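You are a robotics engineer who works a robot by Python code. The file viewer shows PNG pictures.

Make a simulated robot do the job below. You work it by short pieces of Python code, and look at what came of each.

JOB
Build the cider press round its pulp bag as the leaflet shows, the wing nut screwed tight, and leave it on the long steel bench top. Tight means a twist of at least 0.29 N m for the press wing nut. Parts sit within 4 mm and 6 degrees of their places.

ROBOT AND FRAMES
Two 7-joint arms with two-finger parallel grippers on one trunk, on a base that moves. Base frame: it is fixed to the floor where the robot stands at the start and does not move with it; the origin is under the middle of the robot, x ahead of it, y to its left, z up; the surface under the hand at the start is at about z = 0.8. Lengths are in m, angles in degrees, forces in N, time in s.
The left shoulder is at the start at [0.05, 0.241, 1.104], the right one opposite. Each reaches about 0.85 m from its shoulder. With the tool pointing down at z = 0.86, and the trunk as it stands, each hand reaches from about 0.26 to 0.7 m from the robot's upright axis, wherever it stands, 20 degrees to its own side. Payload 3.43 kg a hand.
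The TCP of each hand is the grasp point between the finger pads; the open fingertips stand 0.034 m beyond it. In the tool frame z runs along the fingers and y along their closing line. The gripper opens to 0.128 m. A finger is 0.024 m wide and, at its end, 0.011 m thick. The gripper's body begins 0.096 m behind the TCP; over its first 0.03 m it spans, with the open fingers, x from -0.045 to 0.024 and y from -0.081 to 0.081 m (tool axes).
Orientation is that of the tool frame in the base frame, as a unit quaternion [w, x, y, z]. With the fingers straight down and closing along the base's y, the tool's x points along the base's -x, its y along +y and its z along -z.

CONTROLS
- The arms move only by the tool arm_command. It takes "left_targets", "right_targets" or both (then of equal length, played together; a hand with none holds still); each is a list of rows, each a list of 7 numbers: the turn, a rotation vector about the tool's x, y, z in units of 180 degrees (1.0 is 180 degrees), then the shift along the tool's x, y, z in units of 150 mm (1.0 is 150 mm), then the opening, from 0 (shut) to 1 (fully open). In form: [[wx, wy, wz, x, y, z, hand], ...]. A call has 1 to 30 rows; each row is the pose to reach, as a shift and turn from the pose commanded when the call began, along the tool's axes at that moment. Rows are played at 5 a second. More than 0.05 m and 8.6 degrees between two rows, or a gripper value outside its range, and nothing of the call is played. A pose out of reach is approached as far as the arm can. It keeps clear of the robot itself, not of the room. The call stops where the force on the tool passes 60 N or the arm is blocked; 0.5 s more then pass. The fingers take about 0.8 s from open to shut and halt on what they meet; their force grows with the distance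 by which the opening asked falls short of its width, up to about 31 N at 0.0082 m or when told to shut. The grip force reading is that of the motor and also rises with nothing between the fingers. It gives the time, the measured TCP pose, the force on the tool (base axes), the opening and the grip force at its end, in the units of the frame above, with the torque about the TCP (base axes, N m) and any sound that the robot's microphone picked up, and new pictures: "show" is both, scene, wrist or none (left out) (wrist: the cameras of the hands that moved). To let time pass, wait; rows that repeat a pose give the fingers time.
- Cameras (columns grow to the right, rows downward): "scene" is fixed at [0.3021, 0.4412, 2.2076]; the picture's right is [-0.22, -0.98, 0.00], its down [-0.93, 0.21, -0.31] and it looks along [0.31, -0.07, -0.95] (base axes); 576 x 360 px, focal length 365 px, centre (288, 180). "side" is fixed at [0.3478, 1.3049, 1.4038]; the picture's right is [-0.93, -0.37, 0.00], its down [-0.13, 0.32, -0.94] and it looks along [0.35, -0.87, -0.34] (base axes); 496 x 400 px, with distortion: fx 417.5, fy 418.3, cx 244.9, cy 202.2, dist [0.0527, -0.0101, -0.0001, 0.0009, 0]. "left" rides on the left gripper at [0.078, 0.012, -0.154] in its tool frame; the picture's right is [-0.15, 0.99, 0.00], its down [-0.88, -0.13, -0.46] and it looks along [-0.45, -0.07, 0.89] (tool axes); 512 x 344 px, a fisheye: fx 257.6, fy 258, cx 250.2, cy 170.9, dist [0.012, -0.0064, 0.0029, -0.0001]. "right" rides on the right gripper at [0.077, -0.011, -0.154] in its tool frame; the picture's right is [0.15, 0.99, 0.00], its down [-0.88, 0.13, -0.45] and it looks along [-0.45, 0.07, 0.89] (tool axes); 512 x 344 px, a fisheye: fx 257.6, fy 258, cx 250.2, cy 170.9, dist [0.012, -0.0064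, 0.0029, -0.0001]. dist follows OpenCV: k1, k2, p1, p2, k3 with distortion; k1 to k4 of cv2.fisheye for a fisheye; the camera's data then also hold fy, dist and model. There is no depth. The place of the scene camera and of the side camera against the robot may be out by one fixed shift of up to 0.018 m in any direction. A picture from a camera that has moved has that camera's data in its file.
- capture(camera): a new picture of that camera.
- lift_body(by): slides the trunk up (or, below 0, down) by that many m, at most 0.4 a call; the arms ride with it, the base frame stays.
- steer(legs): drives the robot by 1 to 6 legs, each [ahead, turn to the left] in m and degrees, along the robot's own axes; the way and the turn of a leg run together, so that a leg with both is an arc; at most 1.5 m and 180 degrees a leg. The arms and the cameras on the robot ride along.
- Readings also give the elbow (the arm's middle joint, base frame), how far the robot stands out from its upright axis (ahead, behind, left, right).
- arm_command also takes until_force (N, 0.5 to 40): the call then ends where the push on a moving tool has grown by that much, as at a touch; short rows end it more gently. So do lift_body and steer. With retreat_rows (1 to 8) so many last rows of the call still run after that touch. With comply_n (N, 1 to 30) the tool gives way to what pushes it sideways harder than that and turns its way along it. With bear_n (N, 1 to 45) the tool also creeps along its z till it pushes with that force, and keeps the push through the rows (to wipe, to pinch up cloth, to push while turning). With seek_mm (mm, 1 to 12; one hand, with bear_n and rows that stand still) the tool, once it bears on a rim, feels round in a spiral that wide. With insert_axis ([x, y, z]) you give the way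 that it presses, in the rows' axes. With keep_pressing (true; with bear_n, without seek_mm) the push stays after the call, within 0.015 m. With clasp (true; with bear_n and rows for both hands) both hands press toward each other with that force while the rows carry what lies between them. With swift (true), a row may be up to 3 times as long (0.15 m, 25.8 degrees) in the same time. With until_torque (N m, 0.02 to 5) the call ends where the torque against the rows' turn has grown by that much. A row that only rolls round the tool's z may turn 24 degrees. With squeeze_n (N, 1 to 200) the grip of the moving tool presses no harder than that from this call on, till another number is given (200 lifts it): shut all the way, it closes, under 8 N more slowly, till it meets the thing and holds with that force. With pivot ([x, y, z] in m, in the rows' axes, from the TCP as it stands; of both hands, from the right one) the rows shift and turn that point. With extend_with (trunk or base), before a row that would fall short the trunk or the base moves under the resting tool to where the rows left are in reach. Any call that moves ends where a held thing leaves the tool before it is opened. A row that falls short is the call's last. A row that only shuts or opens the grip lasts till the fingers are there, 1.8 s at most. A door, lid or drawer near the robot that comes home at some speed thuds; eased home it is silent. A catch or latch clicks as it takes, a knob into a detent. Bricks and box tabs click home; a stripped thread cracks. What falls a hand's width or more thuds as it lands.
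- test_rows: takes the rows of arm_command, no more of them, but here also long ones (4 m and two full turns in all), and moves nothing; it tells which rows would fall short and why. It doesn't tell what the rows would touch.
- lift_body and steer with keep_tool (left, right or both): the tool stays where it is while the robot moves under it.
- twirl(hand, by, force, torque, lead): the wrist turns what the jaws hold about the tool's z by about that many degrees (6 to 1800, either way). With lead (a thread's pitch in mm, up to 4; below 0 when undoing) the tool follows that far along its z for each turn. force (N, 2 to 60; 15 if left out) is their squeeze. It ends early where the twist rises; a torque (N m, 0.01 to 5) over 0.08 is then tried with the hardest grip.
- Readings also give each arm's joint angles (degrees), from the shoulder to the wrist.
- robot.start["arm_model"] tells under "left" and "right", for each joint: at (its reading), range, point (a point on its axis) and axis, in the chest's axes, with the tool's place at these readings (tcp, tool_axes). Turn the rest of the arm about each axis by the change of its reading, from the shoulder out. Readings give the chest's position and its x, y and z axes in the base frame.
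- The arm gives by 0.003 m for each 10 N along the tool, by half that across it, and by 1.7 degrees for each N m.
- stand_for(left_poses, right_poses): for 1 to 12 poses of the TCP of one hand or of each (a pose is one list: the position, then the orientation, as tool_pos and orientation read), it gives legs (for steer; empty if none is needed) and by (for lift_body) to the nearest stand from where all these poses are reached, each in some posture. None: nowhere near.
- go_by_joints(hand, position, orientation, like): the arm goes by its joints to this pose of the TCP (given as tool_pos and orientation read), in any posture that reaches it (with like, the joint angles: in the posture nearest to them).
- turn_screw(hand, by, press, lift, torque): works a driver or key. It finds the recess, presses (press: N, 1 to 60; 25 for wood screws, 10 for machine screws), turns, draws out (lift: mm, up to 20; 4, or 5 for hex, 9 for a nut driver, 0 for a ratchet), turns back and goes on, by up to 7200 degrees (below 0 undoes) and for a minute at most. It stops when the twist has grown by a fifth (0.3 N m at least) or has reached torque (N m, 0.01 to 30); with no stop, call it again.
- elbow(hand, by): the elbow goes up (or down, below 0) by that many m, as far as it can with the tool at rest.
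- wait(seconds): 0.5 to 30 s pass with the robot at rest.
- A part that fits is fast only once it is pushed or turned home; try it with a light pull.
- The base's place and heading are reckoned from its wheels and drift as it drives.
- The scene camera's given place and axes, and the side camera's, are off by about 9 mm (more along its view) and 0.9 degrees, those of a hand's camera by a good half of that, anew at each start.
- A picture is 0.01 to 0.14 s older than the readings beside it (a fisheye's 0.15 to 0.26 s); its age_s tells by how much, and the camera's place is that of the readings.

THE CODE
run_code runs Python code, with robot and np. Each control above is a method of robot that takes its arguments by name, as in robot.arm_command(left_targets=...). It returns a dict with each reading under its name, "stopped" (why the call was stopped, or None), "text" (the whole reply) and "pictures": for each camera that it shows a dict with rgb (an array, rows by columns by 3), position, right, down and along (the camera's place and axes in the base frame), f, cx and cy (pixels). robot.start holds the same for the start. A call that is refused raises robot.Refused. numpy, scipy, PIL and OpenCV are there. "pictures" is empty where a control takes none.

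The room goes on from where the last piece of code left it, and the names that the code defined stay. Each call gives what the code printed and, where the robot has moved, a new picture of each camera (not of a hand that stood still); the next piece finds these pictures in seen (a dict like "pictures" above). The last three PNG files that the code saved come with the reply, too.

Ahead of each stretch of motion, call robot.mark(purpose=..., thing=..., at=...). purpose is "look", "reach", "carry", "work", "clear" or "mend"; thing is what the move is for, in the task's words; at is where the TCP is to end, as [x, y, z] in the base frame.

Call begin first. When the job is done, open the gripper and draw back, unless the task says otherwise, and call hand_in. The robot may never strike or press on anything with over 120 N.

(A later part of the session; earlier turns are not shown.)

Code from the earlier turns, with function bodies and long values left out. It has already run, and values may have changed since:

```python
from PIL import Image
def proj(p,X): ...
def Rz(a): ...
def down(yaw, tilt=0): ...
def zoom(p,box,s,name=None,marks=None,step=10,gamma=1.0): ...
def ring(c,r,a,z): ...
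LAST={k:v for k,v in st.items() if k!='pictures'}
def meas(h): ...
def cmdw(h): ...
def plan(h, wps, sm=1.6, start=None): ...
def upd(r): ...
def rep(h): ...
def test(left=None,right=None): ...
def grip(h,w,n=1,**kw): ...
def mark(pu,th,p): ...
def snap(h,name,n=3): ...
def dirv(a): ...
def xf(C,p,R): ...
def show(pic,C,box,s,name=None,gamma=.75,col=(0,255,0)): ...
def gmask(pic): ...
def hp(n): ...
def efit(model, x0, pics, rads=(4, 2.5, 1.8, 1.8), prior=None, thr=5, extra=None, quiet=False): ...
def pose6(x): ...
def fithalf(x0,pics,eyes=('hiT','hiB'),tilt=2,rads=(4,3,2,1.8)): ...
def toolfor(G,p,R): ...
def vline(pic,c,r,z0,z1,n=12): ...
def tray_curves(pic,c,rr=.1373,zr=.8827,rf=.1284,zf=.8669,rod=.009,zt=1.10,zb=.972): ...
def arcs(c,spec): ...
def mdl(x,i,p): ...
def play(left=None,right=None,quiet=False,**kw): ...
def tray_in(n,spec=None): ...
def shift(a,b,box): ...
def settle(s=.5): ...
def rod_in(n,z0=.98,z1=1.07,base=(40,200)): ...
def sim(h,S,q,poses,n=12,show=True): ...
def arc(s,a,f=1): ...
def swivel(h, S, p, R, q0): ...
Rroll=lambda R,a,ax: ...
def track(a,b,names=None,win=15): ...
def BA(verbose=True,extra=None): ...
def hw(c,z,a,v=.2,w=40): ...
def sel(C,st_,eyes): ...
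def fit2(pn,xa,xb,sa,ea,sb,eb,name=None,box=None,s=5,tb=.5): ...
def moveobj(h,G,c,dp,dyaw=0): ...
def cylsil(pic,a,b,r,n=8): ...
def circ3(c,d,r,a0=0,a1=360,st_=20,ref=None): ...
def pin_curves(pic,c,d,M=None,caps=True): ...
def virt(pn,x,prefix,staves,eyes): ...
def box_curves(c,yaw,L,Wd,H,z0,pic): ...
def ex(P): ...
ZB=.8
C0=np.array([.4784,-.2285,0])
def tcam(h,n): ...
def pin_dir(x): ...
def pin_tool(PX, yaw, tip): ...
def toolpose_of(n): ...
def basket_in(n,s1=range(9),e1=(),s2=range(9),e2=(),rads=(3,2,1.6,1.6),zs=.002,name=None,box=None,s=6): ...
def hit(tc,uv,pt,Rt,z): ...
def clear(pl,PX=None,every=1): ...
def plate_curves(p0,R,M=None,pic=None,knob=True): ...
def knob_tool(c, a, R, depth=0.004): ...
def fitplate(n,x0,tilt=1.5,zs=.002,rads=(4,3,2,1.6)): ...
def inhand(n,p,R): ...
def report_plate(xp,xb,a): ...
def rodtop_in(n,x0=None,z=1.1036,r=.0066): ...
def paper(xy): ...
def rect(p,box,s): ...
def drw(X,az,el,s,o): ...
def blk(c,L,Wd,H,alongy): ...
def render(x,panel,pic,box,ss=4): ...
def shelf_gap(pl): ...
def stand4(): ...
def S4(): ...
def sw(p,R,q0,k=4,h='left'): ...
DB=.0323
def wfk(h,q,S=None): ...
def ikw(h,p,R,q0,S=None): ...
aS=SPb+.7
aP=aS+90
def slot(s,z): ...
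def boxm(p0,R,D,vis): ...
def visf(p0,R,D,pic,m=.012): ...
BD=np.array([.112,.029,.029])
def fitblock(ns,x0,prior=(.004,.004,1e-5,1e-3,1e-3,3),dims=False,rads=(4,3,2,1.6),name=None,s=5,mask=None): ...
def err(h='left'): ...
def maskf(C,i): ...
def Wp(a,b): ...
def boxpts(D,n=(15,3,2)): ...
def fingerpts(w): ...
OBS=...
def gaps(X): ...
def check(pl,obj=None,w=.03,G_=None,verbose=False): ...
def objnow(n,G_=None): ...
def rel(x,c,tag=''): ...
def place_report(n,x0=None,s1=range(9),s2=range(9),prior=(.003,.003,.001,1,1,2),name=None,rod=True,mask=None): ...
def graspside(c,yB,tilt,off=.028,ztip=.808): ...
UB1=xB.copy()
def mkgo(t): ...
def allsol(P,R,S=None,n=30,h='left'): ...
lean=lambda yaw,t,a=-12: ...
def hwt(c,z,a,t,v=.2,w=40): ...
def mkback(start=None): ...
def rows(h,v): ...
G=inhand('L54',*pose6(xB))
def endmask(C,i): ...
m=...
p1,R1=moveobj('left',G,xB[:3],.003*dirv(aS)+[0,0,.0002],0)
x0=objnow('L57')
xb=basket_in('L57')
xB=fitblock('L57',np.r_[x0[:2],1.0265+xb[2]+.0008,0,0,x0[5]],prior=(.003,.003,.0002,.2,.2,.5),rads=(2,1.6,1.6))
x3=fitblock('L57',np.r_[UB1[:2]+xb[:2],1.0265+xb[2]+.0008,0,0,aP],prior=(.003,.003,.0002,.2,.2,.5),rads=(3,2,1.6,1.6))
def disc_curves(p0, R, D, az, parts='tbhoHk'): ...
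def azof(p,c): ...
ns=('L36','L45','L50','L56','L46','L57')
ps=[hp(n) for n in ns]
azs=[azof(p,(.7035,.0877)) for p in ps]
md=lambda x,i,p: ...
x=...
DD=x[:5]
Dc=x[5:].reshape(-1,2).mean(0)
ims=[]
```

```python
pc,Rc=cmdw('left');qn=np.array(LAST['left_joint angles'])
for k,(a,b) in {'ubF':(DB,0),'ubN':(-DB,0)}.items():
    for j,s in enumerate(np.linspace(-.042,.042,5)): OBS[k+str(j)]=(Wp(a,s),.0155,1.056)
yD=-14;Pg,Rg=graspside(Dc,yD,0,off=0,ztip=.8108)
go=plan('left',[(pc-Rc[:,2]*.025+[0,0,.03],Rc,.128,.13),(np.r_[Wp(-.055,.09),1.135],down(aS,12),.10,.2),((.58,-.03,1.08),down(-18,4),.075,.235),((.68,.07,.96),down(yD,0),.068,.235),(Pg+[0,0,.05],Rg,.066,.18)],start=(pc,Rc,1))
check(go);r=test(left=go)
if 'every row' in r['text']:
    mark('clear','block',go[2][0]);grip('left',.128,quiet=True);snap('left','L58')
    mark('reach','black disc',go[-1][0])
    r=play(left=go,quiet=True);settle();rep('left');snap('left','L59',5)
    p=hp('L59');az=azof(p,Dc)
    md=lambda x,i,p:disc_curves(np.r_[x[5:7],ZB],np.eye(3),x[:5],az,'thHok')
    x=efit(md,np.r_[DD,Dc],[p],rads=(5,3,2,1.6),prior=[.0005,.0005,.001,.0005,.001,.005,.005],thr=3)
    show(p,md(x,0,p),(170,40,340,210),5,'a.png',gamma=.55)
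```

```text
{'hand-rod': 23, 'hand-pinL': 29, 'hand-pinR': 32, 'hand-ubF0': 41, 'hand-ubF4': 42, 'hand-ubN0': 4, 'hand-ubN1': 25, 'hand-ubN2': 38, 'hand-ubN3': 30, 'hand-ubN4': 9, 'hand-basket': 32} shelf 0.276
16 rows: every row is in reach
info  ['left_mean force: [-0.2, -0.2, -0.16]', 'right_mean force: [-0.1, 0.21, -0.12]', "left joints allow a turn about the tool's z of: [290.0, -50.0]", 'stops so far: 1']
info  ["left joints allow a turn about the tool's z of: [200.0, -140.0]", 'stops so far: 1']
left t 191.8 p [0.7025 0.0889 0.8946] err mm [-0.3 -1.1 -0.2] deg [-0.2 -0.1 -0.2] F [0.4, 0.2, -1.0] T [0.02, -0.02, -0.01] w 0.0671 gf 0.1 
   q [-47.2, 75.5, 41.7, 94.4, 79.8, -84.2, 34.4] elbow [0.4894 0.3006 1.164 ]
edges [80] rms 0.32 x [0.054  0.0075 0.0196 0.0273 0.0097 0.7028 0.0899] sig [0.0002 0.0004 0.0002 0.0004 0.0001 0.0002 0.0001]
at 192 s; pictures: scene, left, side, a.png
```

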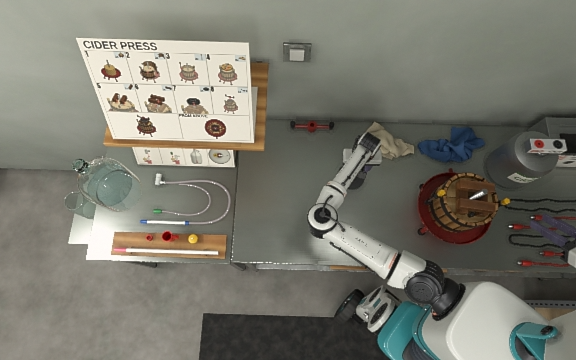

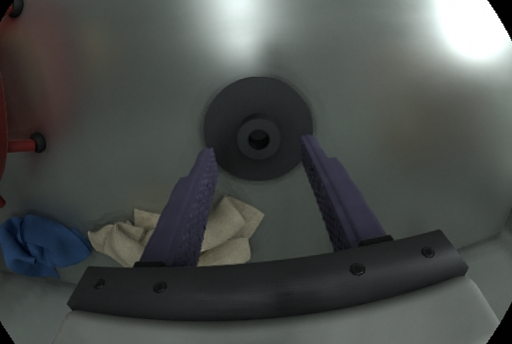

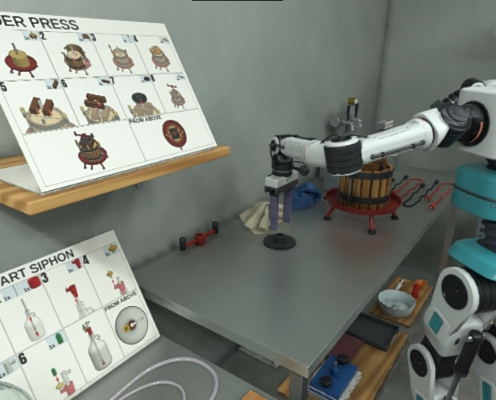

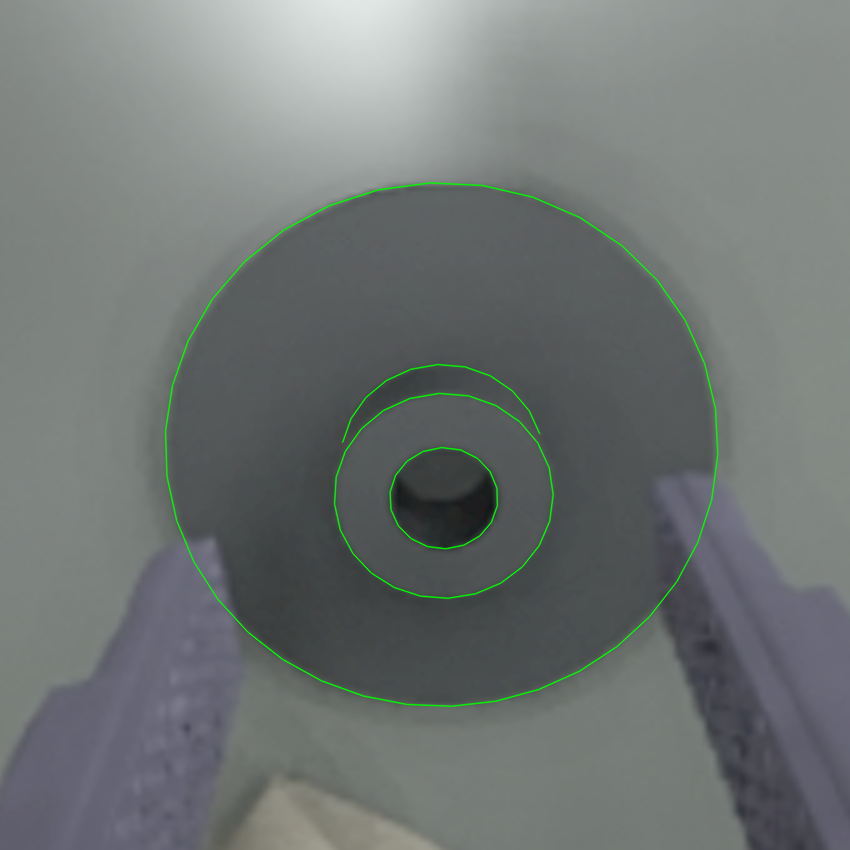

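```python
DD=x[:5].copy();Dc=x[5:7].copy()
snap('right','R59',5);snap('scene','SC10',5)
def stackC(p,d=np.zeros(3)):
    C=[]
    for xx in(np.r_[Wp(0,DB),.9972,0,0,aS],np.r_[Wp(0,-DB),.9972,0,0,aS],np.r_[Wp(DB,0),1.0265,0,0,aP],np.r_[Wp(-DB,0),1.0265,0,0,aP]):
        xx[:3]+=d;C+=boxm(*pose6(xx),BD,visf(*pose6(xx),BD,p))
    return C
p=hp('SC10');c=proj(p,np.array([[*C0[:2],1.04]]))[0]
a=show(p,stackC(p)[-30:],(c[0]-40,c[1]-40,c[0]+40,c[1]+40),8);b=zoom(p,(c[0]-40,c[1]-40,c[0]+40,c[1]+40),8,gamma=.7)
Image.fromarray(np.hstack([a[:640,:640],b[:640,:640]])).save('b.png')
p=hp('R59');show(p,stackC(p),(240,110,400,240),6,'c.png')
Pg,Rg=graspside(Dc,yD,0,off=0,ztip=.8108);Pg=Pg-err()*[.8,.8,.5]
mark('reach','black disc',Pg)
play(left=plan('left',[(Pg+[0,0,.025],Rg,.06,.12),(Pg,Rg,.055,.08)]),quiet=True)
grip('left',0,quiet=True);settle();rep('left');snap('left','L60',5)
p=hp('L60');az=azof(p,Dc)
def discfit(n,x0,prior=(.003,.003,1e-5,1e-3,1e-3),name=None,rads=(3,2,1.6)):
    p=hp(n);az=azof(p,x0)
    def md(x,i,p):
        p0,R=pose6(np.r_[x,0]);C=disc_curves(p0,R,DD,az,'hHok')
        return C+xf([('t',ring((0,0),DD[0],az+np.arange(-80,81,8),DD[1])),('t2',ring((0,0),DD[0],az+180+np.arange(-16,17,8),DD[1]))],p0,R)
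    x=efit(md,x0,[p],rads=rads,prior=list(prior),thr=3)
    if name: show(p,md(x,0,p),(170,50,350,230),5,name,gamma=.55)
    return x
xD=discfit('L60',np.r_[Dc,ZB,0,0],name='a.png')
G=inhand('L60',xD[:3],Rz(yD));print(G)
```

```text
info  ["left joints allow a turn about the tool's z of: [200.0, -140.0]", 'stops so far: 1']
info  ['left_mean force: [0.04, -0.26, -0.06]', 'right_mean force: [-0.1, -0.05, 0.04]', "left joints allow a turn about the tool's z of: [200.0, -140.0]", 'stops so far: 1']
left t 194.8 p [0.7035 0.0895 0.8449] err mm [ 0.4 -1.3  0. ] deg [0. 0. 0.] F [0.3, 1.4, 1.0] T [-0.24, -0.05, 0.03] w 0.0394 gf 31.0 
   q [-46.3, 78.6, 29.9, 90.5, 81.7, -73.3, 34.5] elbow [0.5002 0.2916 1.1663]
edges [72] rms 0.5 x [ 0.7057  0.0913  0.8    -0.     -0.    ] sig [0.0001 0.0001 0.     0.001  0.001 ]
(array([-0.0003, -0.    ,  0.0446]), array([[-1.    , -0.0028, -0.0007],
       [-0.0028,  1.    ,  0.0014],
       [ 0.0007,  0.0014, -1.    ]]))
at 195 s; pictures: scene, left, side, b.png, c.png, a.png
```

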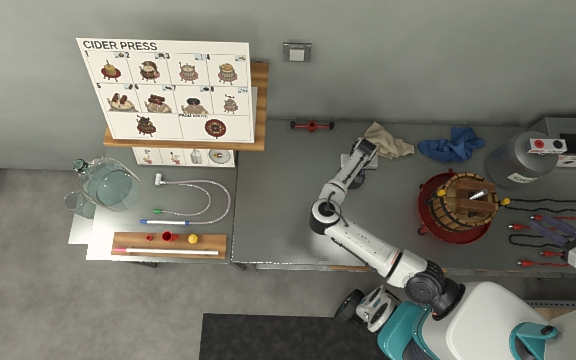

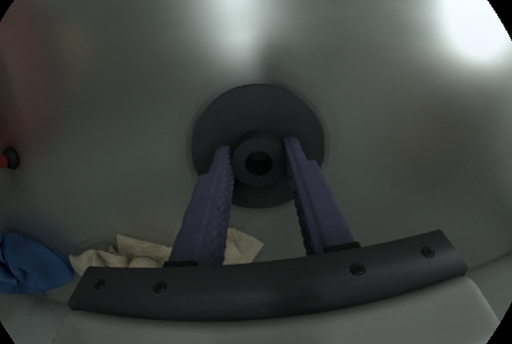

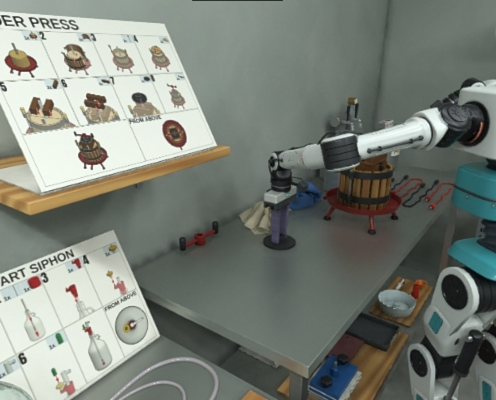

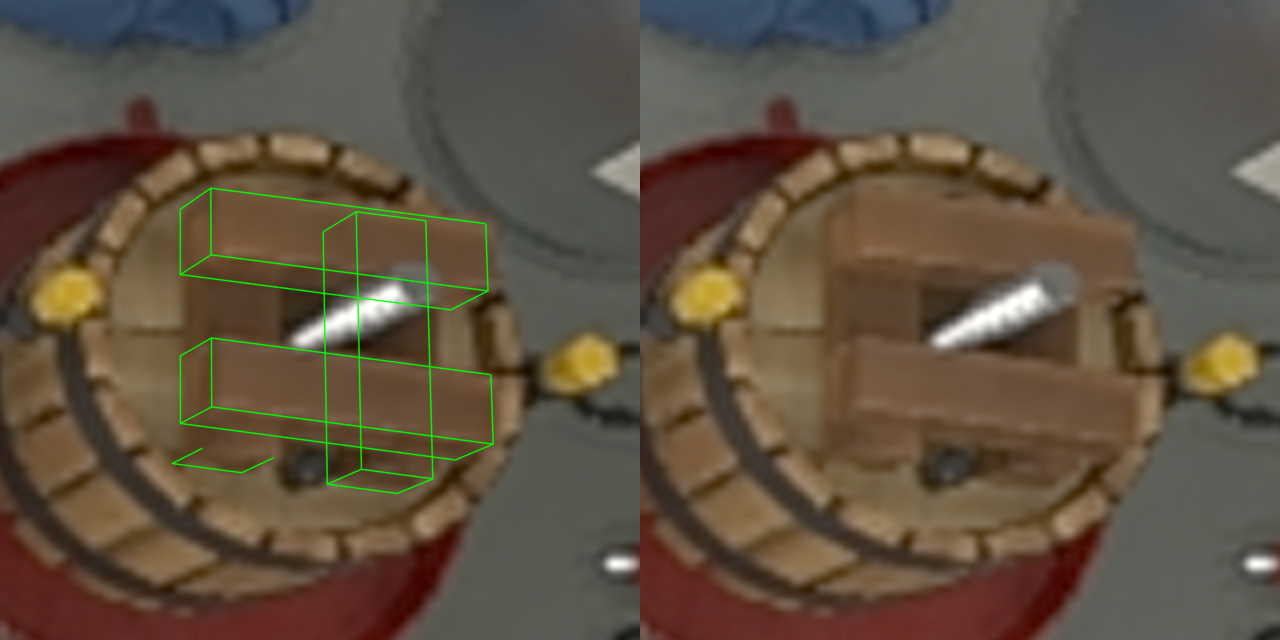

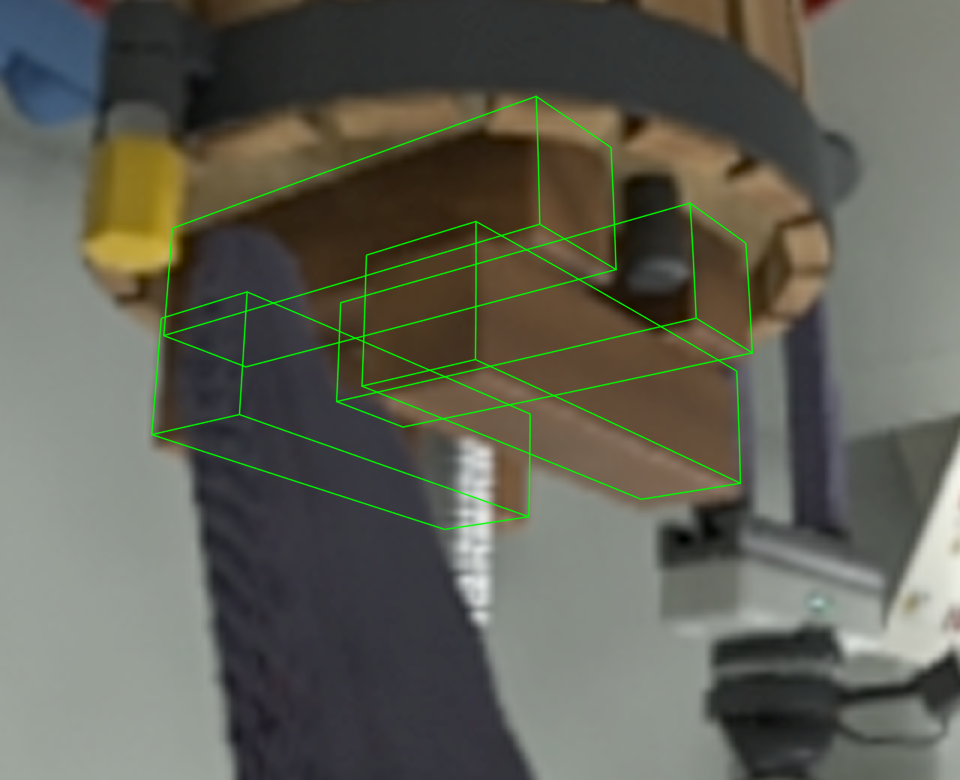

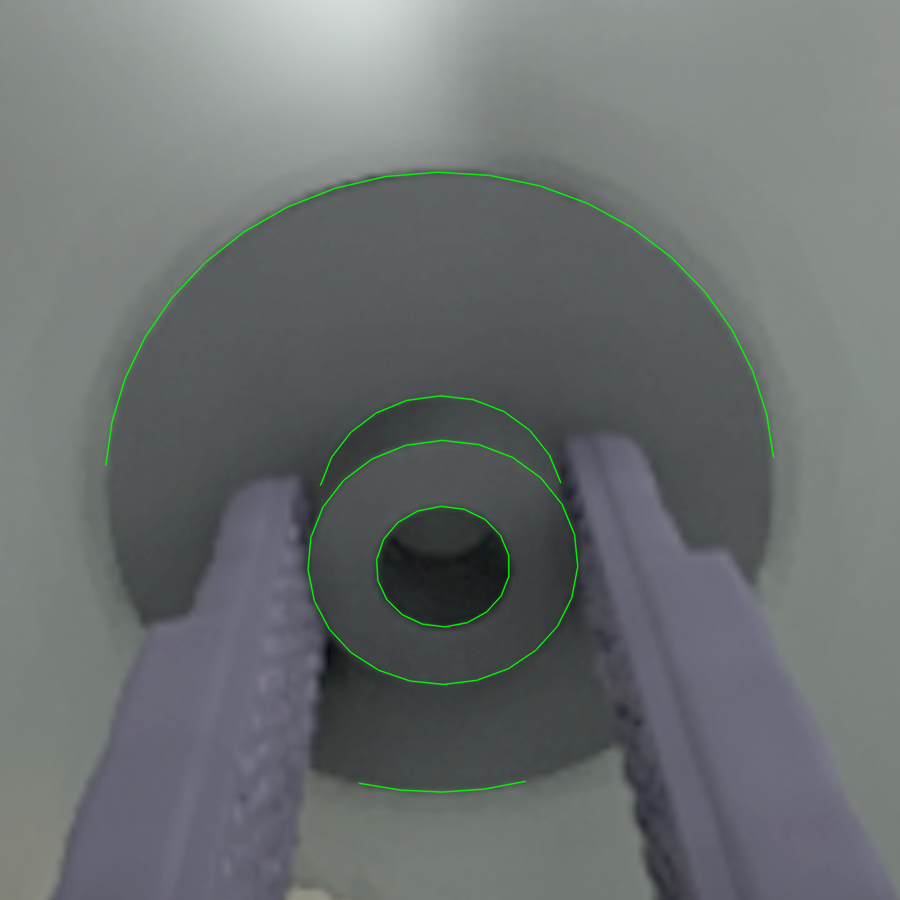

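```python
ROD=np.array([.4775,-.2282]);cm=ROD+[-.0012,.0028]
dpts=np.vstack([ring((0,0),r_,np.arange(0,360,15),0) for r_ in(.054,.04,.025,.012)]+[ring((0,0),.054,np.arange(0,360,15),.0075)])
pl=plan('left',[hw(xD[:2]+[-.004,-.004],.85,yD,.14),hw((.635,-.03),1.02,-17,.22),hw((.54,-.15),1.14,-20,.22),hw(cm,1.135,-21,.16),hw(cm,1.112,-21,.08)])
check(pl,dpts,w=.039);r=test(left=pl)
if 'every row' in r['text']:
    mark('carry','black disc',pl[-1][0]-[0,0,.055])
    r=play(left=pl,quiet=True);settle();rep('left');snap('left','L61',5);snap('right','R61',5)
    x0=objnow('L61');xD=discfit('L61',x0[:5],prior=(.002,.002,.0005,1,1),name='a.png')
    zoom(hp('L61'),(120,0,400,260),4,'b.png',gamma=.6);zoom(hp('R61'),(240,140,400,280),6,'c.png',gamma=.7);print(x0)
```

```text
{'hand-rod': 21, 'obj-rod': 8, 'obj-pinL': 44} shelf 0.277
18 rows: every row is in reach
info  ["left joints allow a turn about the tool's z of: [260.0, -100.0]", 'stops so far: 1']
left t 199.2 p [ 0.4758 -0.2265  1.1577] err mm [-0.2 -1.1  1.1] deg [-0.2  0.2  0.4] F [0.0, -0.4, -7.0] T [0.03, -0.01, 0.01] w 0.0394 gf 31.1 
   q [-43.3, 137.2, 60.8, 100.7, 123.0, -89.8, 82.5] elbow [0.5267 0.0705 1.3828]
edges [64] rms 0.44 x [ 0.4774 -0.2261  1.1138  0.4301 -0.4939] sig [0.0003 0.0002 0.0004 0.5332 0.6181]
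[  0.4772  -0.2265   1.1133   0.095    0.0511 -20.5913]
at 199 s; pictures: scene, left, side, a.png, b.png, c.png
```

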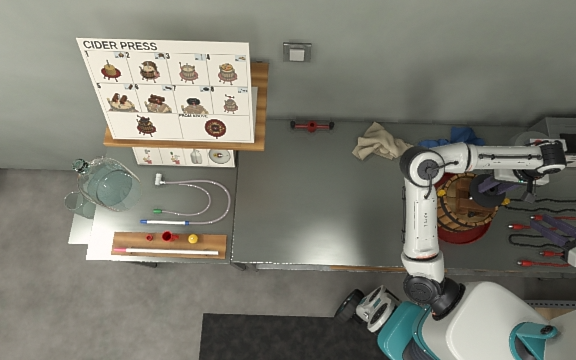

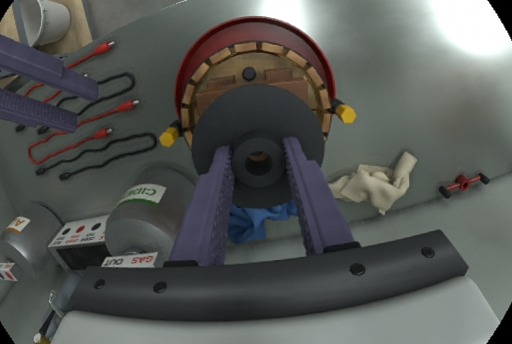

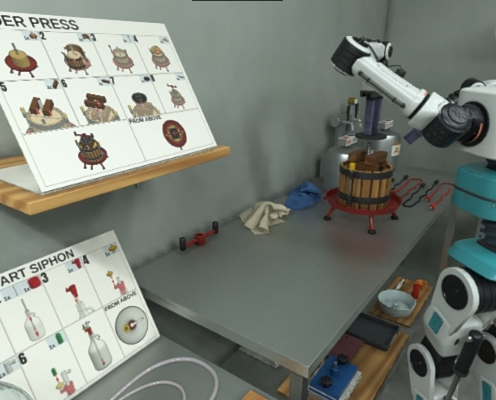

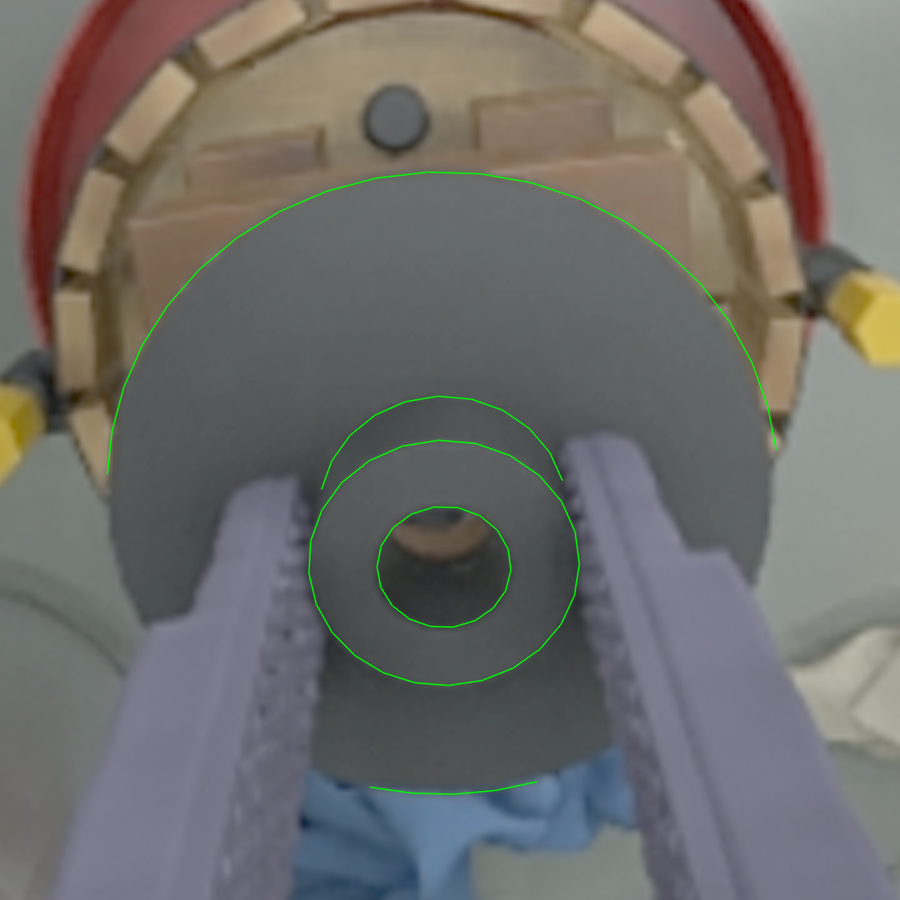

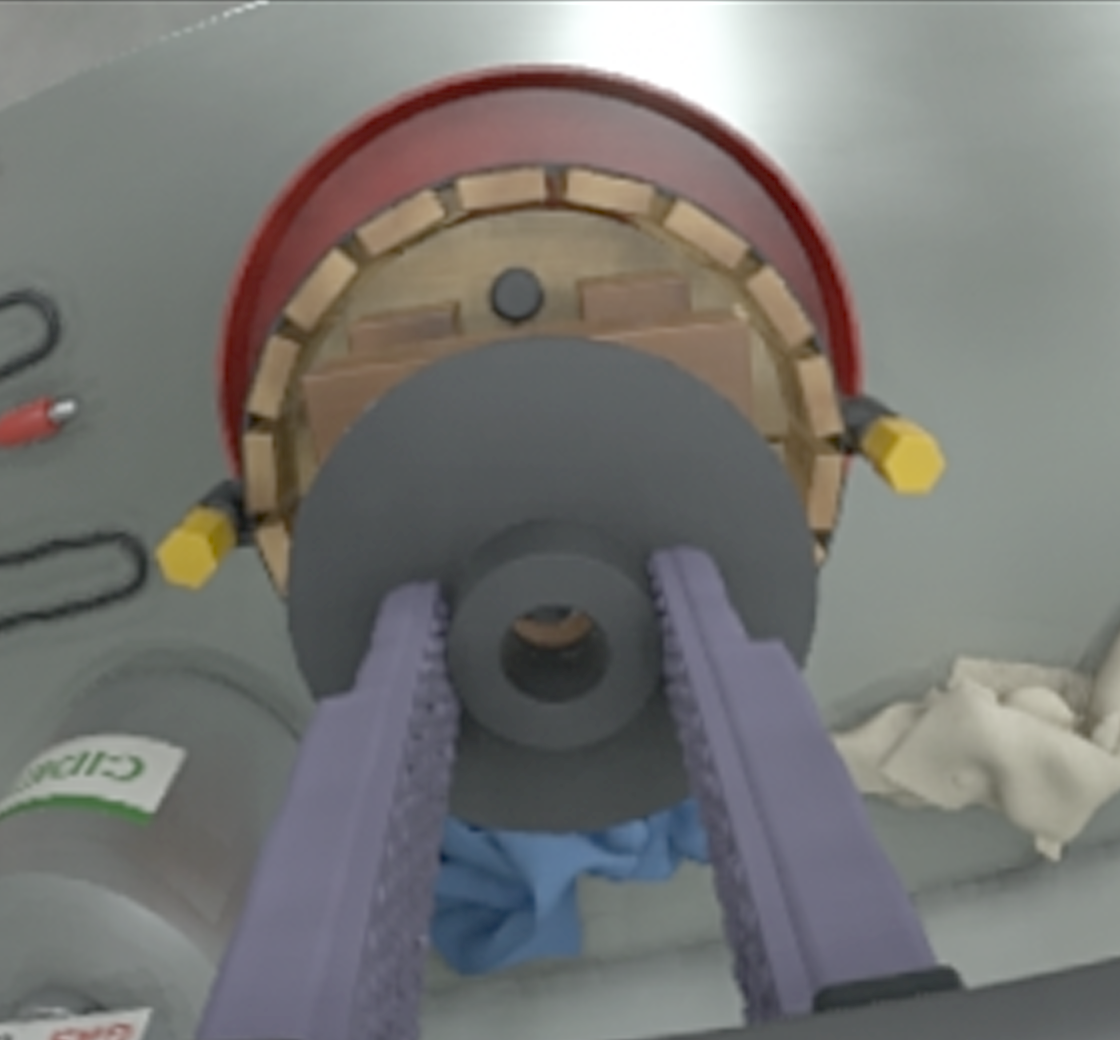

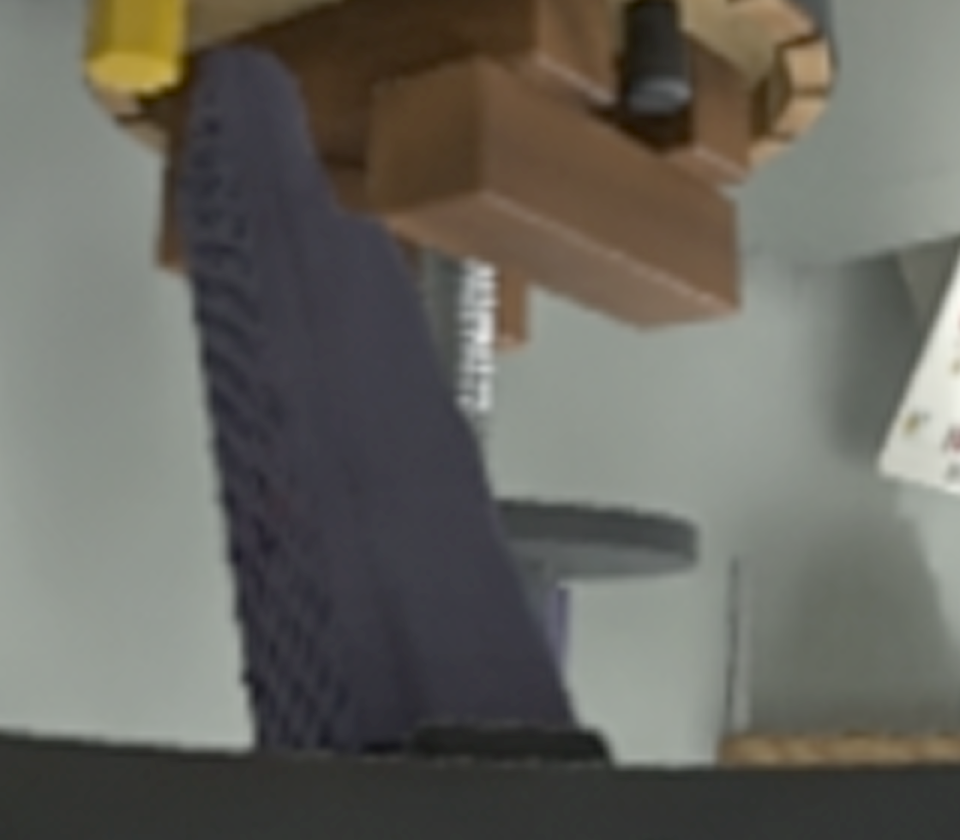

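```python
xb=basket_in('L61',range(9),(),(),(),name='a.png',box=(160,20,360,160),s=5)
rel(xD,C0+xb[:3],'disc vs basket');rel(x0,C0+xb[:3],'hand vs basket')
p=hp('L61');rc=C0[:2]+xb[:2]+[-.0005,-.0006]
C=[('r',ring(rc,.0083,np.arange(0,361,10),1.1024+xb[2])),('b',ring(xD[:2],.0097,np.arange(0,361,10),xD[2])),('t',ring(xD[:2],.0097,np.arange(0,361,10),xD[2]+DD[3]))]
a=show(p,C,(240,135,280,180),16,gamma=.6);b=zoom(p,(240,135,280,180),16,gamma=.6);Image.fromarray(np.hstack([a,b])).save('b.png')
x4=fitblock('L61',np.r_[Wp(-DB,0)+xb[:2],1.0265+xb[2],0,0,aP],prior=(.003,.003,.0002,.2,.2,1),rads=(2,1.6),mask=lambda C,i:[C[j] for j in range(len(C)) if C[j][0]=='tl' and (C[j][1].mean(0)[:2]-C0[:2])@dirv(aS)[:2]<-DB]);rel(x4,C0+xb[:3],'block 4 (along only)');
```

```text
edges [180] rms 0.52 x [ 0.0023 -0.0006 -0.0003  0.7836] sig [0.0001 0.0001 0.0003 0.0696]
disc vs basket along -4.1 across 1.7 
hand vs basket along -4.2 across 1.3 z 1.1133 yaw-aS 0.4
edges [19] rms 0.26 x [ 0.4494 -0.2172  1.0262  0.0019 -0.0037 68.5118] sig [0.0011 0.0028 0.0002 0.1999 0.1999 0.3409]
block 4 (along only) along -33.4 across 0.0 z 1.0262 yaw-aS -0.5
at 199 s; pictures: a.png, b.png
```

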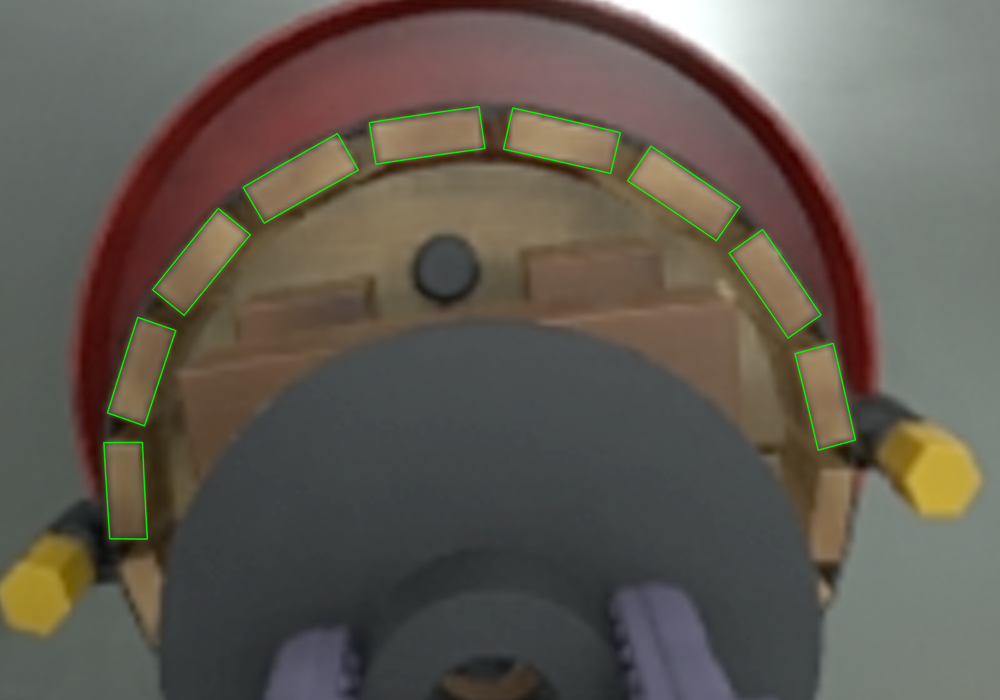

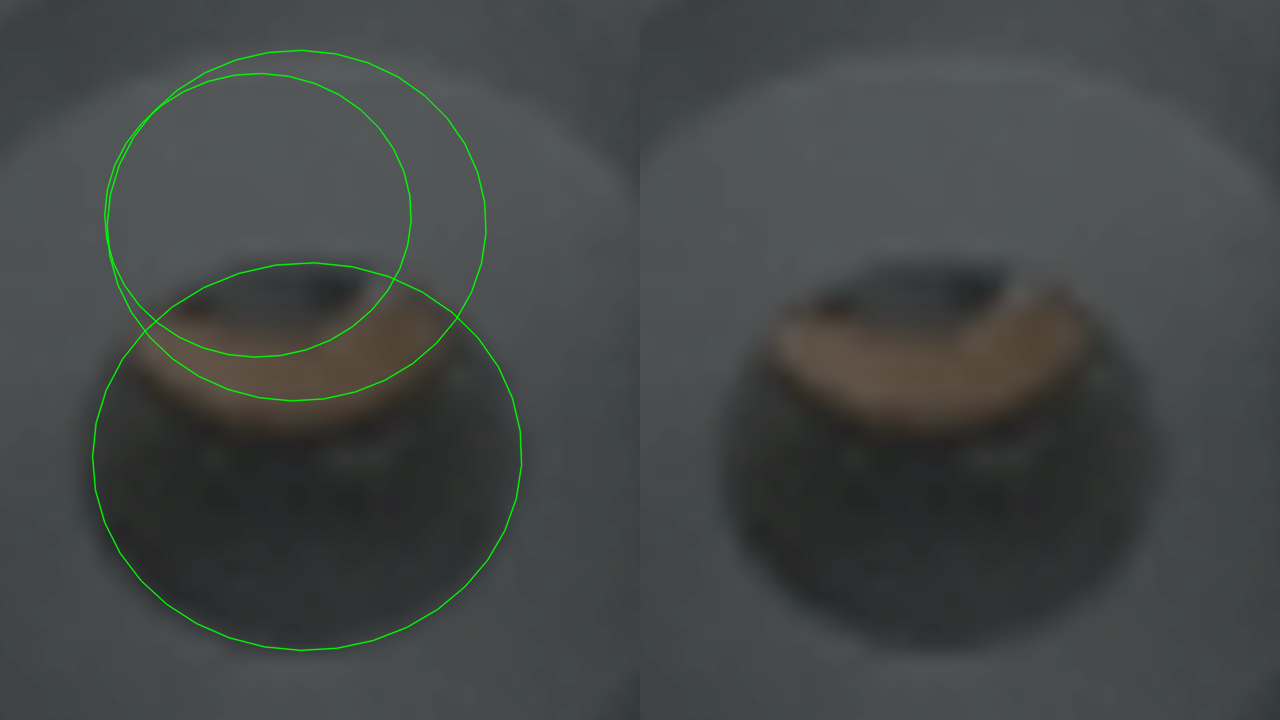

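```python
dp=.0033*dirv(aS)-.0021*dirv(aP)
pc,Rc=cmdw('left');p1=pc+dp+[0,0,-.004]
r=play(left=plan('left',[(p1,Rc,None,.025),(p1+[0,0,-.058],Rc,None,.025)]),until_force=5,quiet=True);settle();rep('left')
snap('left','L62',5);x0=objnow('L62');print(x0)
zoom(hp('L62'),(120,0,400,260),4,'b.png',gamma=.6);
```

```text
STOP stopped in row 9 (left hand): the force on the tool changed by as much as was asked; the commanded pose now lies on the row's line, as far along as the tool got ["left joints allow a turn about the tool's z of: [260.0, -90.0]", 'stops so far: 1']
left t 202.0 p [ 0.4783 -0.2287  1.1283] err mm [ 0.  -0.2  0.2] deg [0.1 0.  0.4] F [-1.5, 2.9, -7.5] T [0.06, 0.03, -0.02] w 0.0394 gf 30.7 
   q [-45.5, 137.0, 58.6, 102.8, 120.6, -85.7, 82.9] elbow [0.5329 0.0653 1.3775]
[  0.4812  -0.2291   1.0823   0.1154   0.0479 -20.6141]
at 202 s; pictures: scene, left, side, b.png
```

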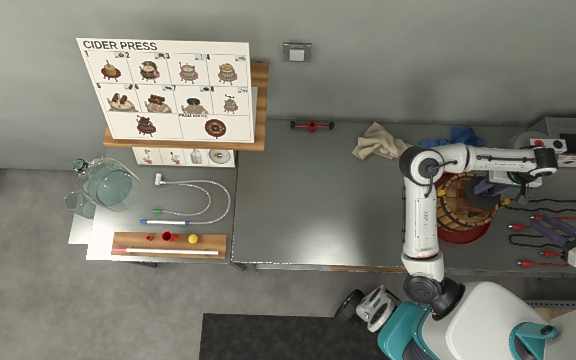

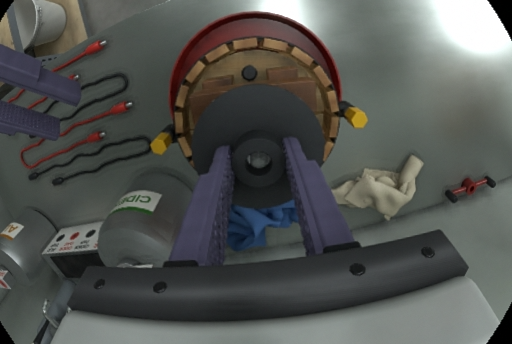

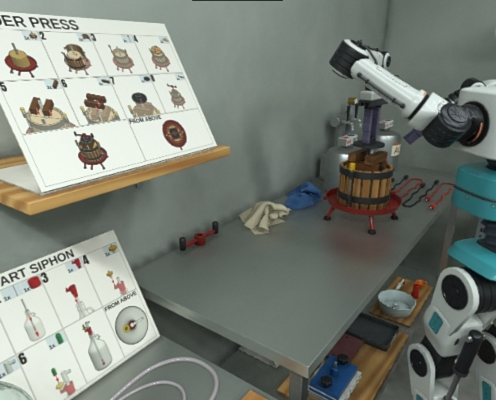

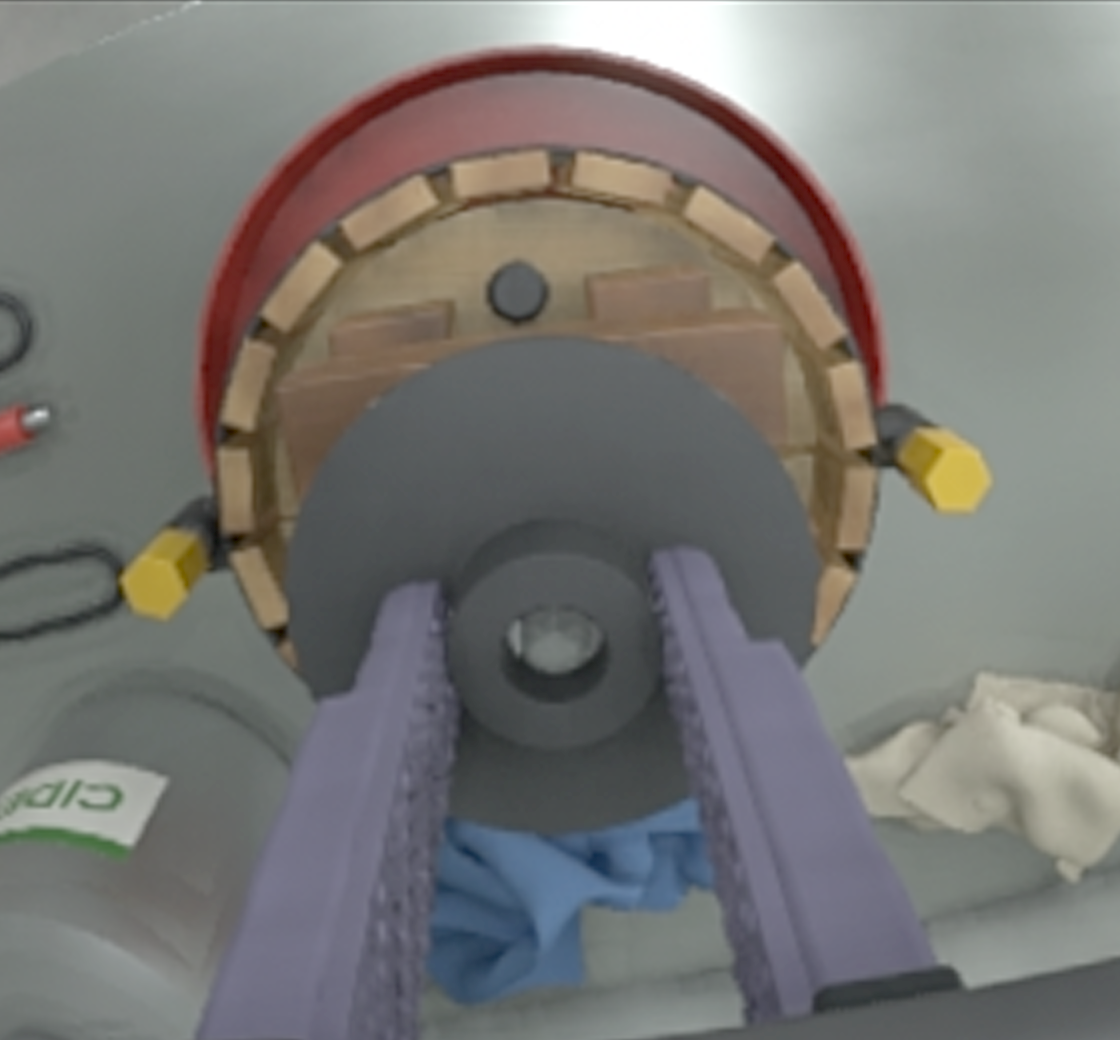

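```python
pc,Rc=cmdw('left');p1=pc+[-.0005,.001,-.004]
r=play(left=plan('left',[(p1,Rc,None,.025),(p1+[0,0,-.028],Rc,None,.025)]),until_force=7,quiet=True);settle();rep('left')
snap('left','L63',5);x0=objnow('L63');print(x0,meas('left')[0][2]-G[0][2])
zoom(hp('L63'),(120,0,400,260),4,'b.png',gamma=.6);
```

```text
STOP stopped in row 9 (left hand): the force on the tool changed by as much as was asked; the commanded pose now lies on the row's line, as far along as the tool got ["left joints allow a turn about the tool's z of: [260.0, -90.0]", 'stops so far: 1']
left t 204.8 p [ 0.4776 -0.2299  1.1027] err mm [-0.2 -2.4  0.1] deg [-0.1 -0.2  0.4] F [3.0, 0.3, -5.7] T [0.02, -0.08, 0.01] w 0.0394 gf 31.0 
   q [-46.9, 136.5, 56.8, 105.3, 118.5, -82.1, 84.1] elbow [0.537  0.0642 1.3709]
[  0.4801  -0.2288   1.0581  -0.018   -0.1473 -20.6206] 1.0580630727219464
at 205 s; pictures: scene, left, side, b.png
```

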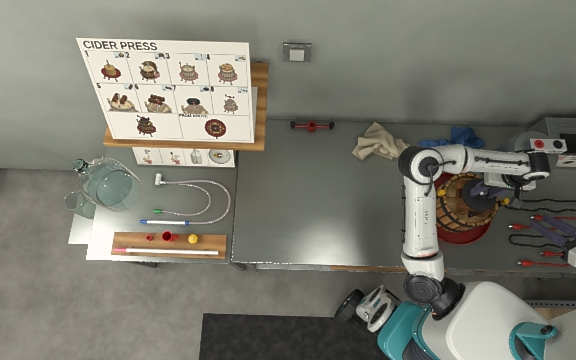

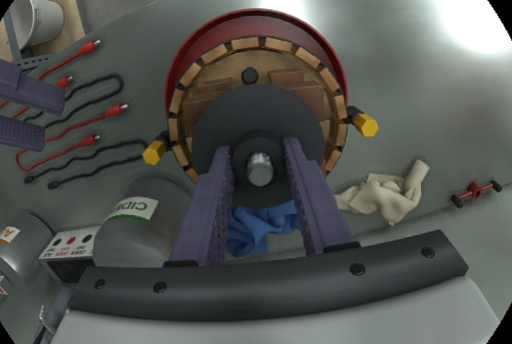

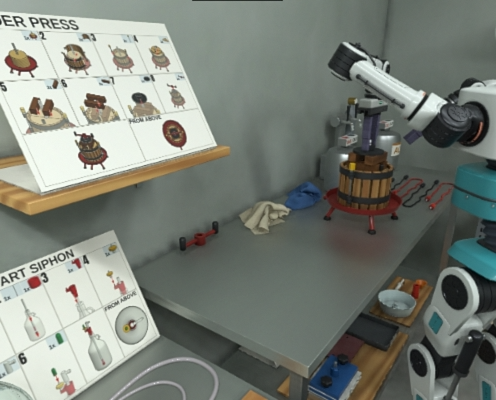

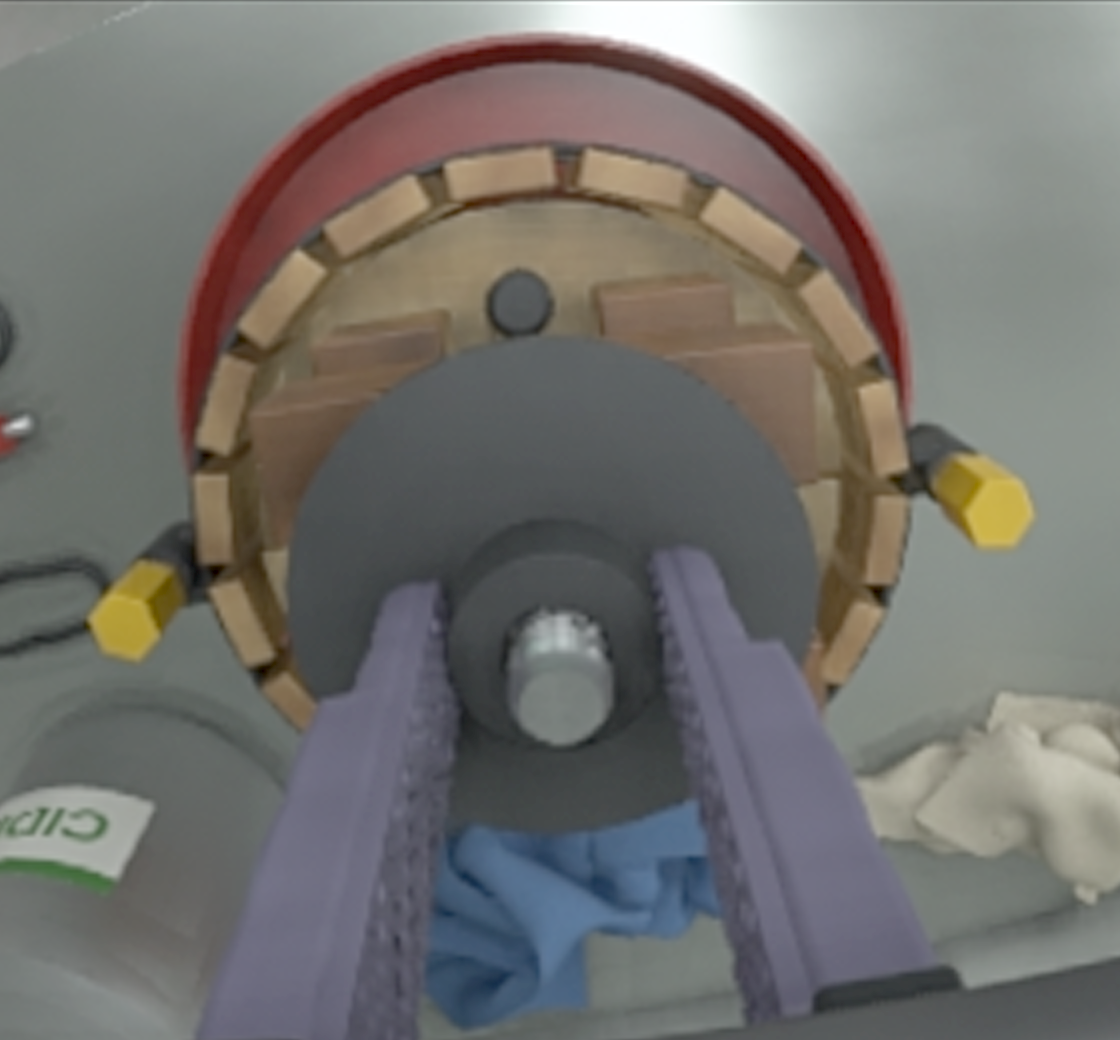

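```python
pc,Rc=cmdw('left');p1=pc+[.0005,.0003,-.0016]
r=play(left=plan('left',[(p1,Rc,None,.01)]),quiet=True);r=settle();rep('left');print(r.get('left_mean force'))
```

```text
info  ["left joints allow a turn about the tool's z of: [260.0, -90.0]", 'stops so far: 1']
left t 206.1 p [ 0.4779 -0.23    1.1027] err mm [-0.4 -2.8  1.7] deg [ 0.  -0.1  0.4] F [-2.2, 0.9, 0.0] T [0.03, -0.02, 0.04] w 0.0394 gf 30.5 
   q [-47.0, 136.5, 56.8, 105.1, 118.5, -82.1, 83.8] elbow [0.5366 0.063  1.3695]
[-1.93, 1.23, -0.44]
at 206 s; pictures: scene, side
```

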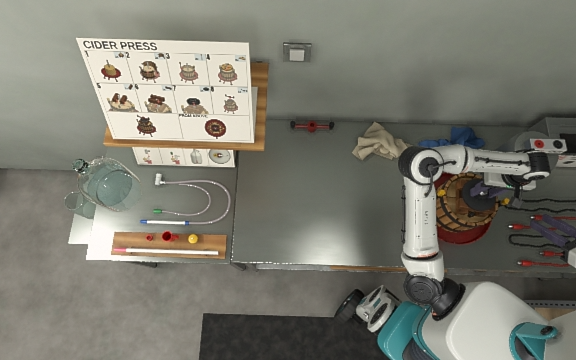

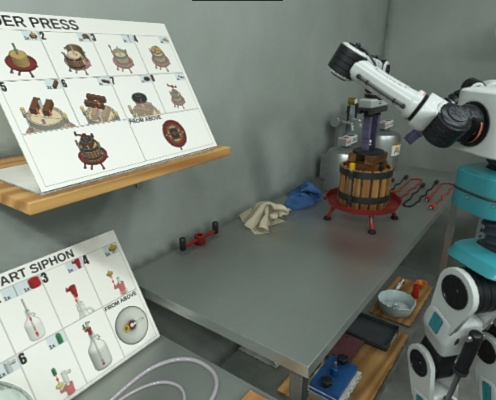

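```python
a=zoom(hp('L53'),(120,135,300,215),7,gamma=.6);b=zoom(hp('L54'),(105,165,300,245),7,gamma=.6)
Image.fromarray(np.vstack([a,b[:,:a.shape[1]]])).save('a.png')
snap('side','SD11',7);snap('scene','SC11',7)
a=zoom(hp('SD11'),(170,210,230,260),14,gamma=.7);b=zoom(hp('SC11'),(282,100,342,150),14,gamma=.7)
Image.fromarray(np.hstack([a,b])).save('b.png')
```

```text
at 206 s; pictures: a.png, b.png
```

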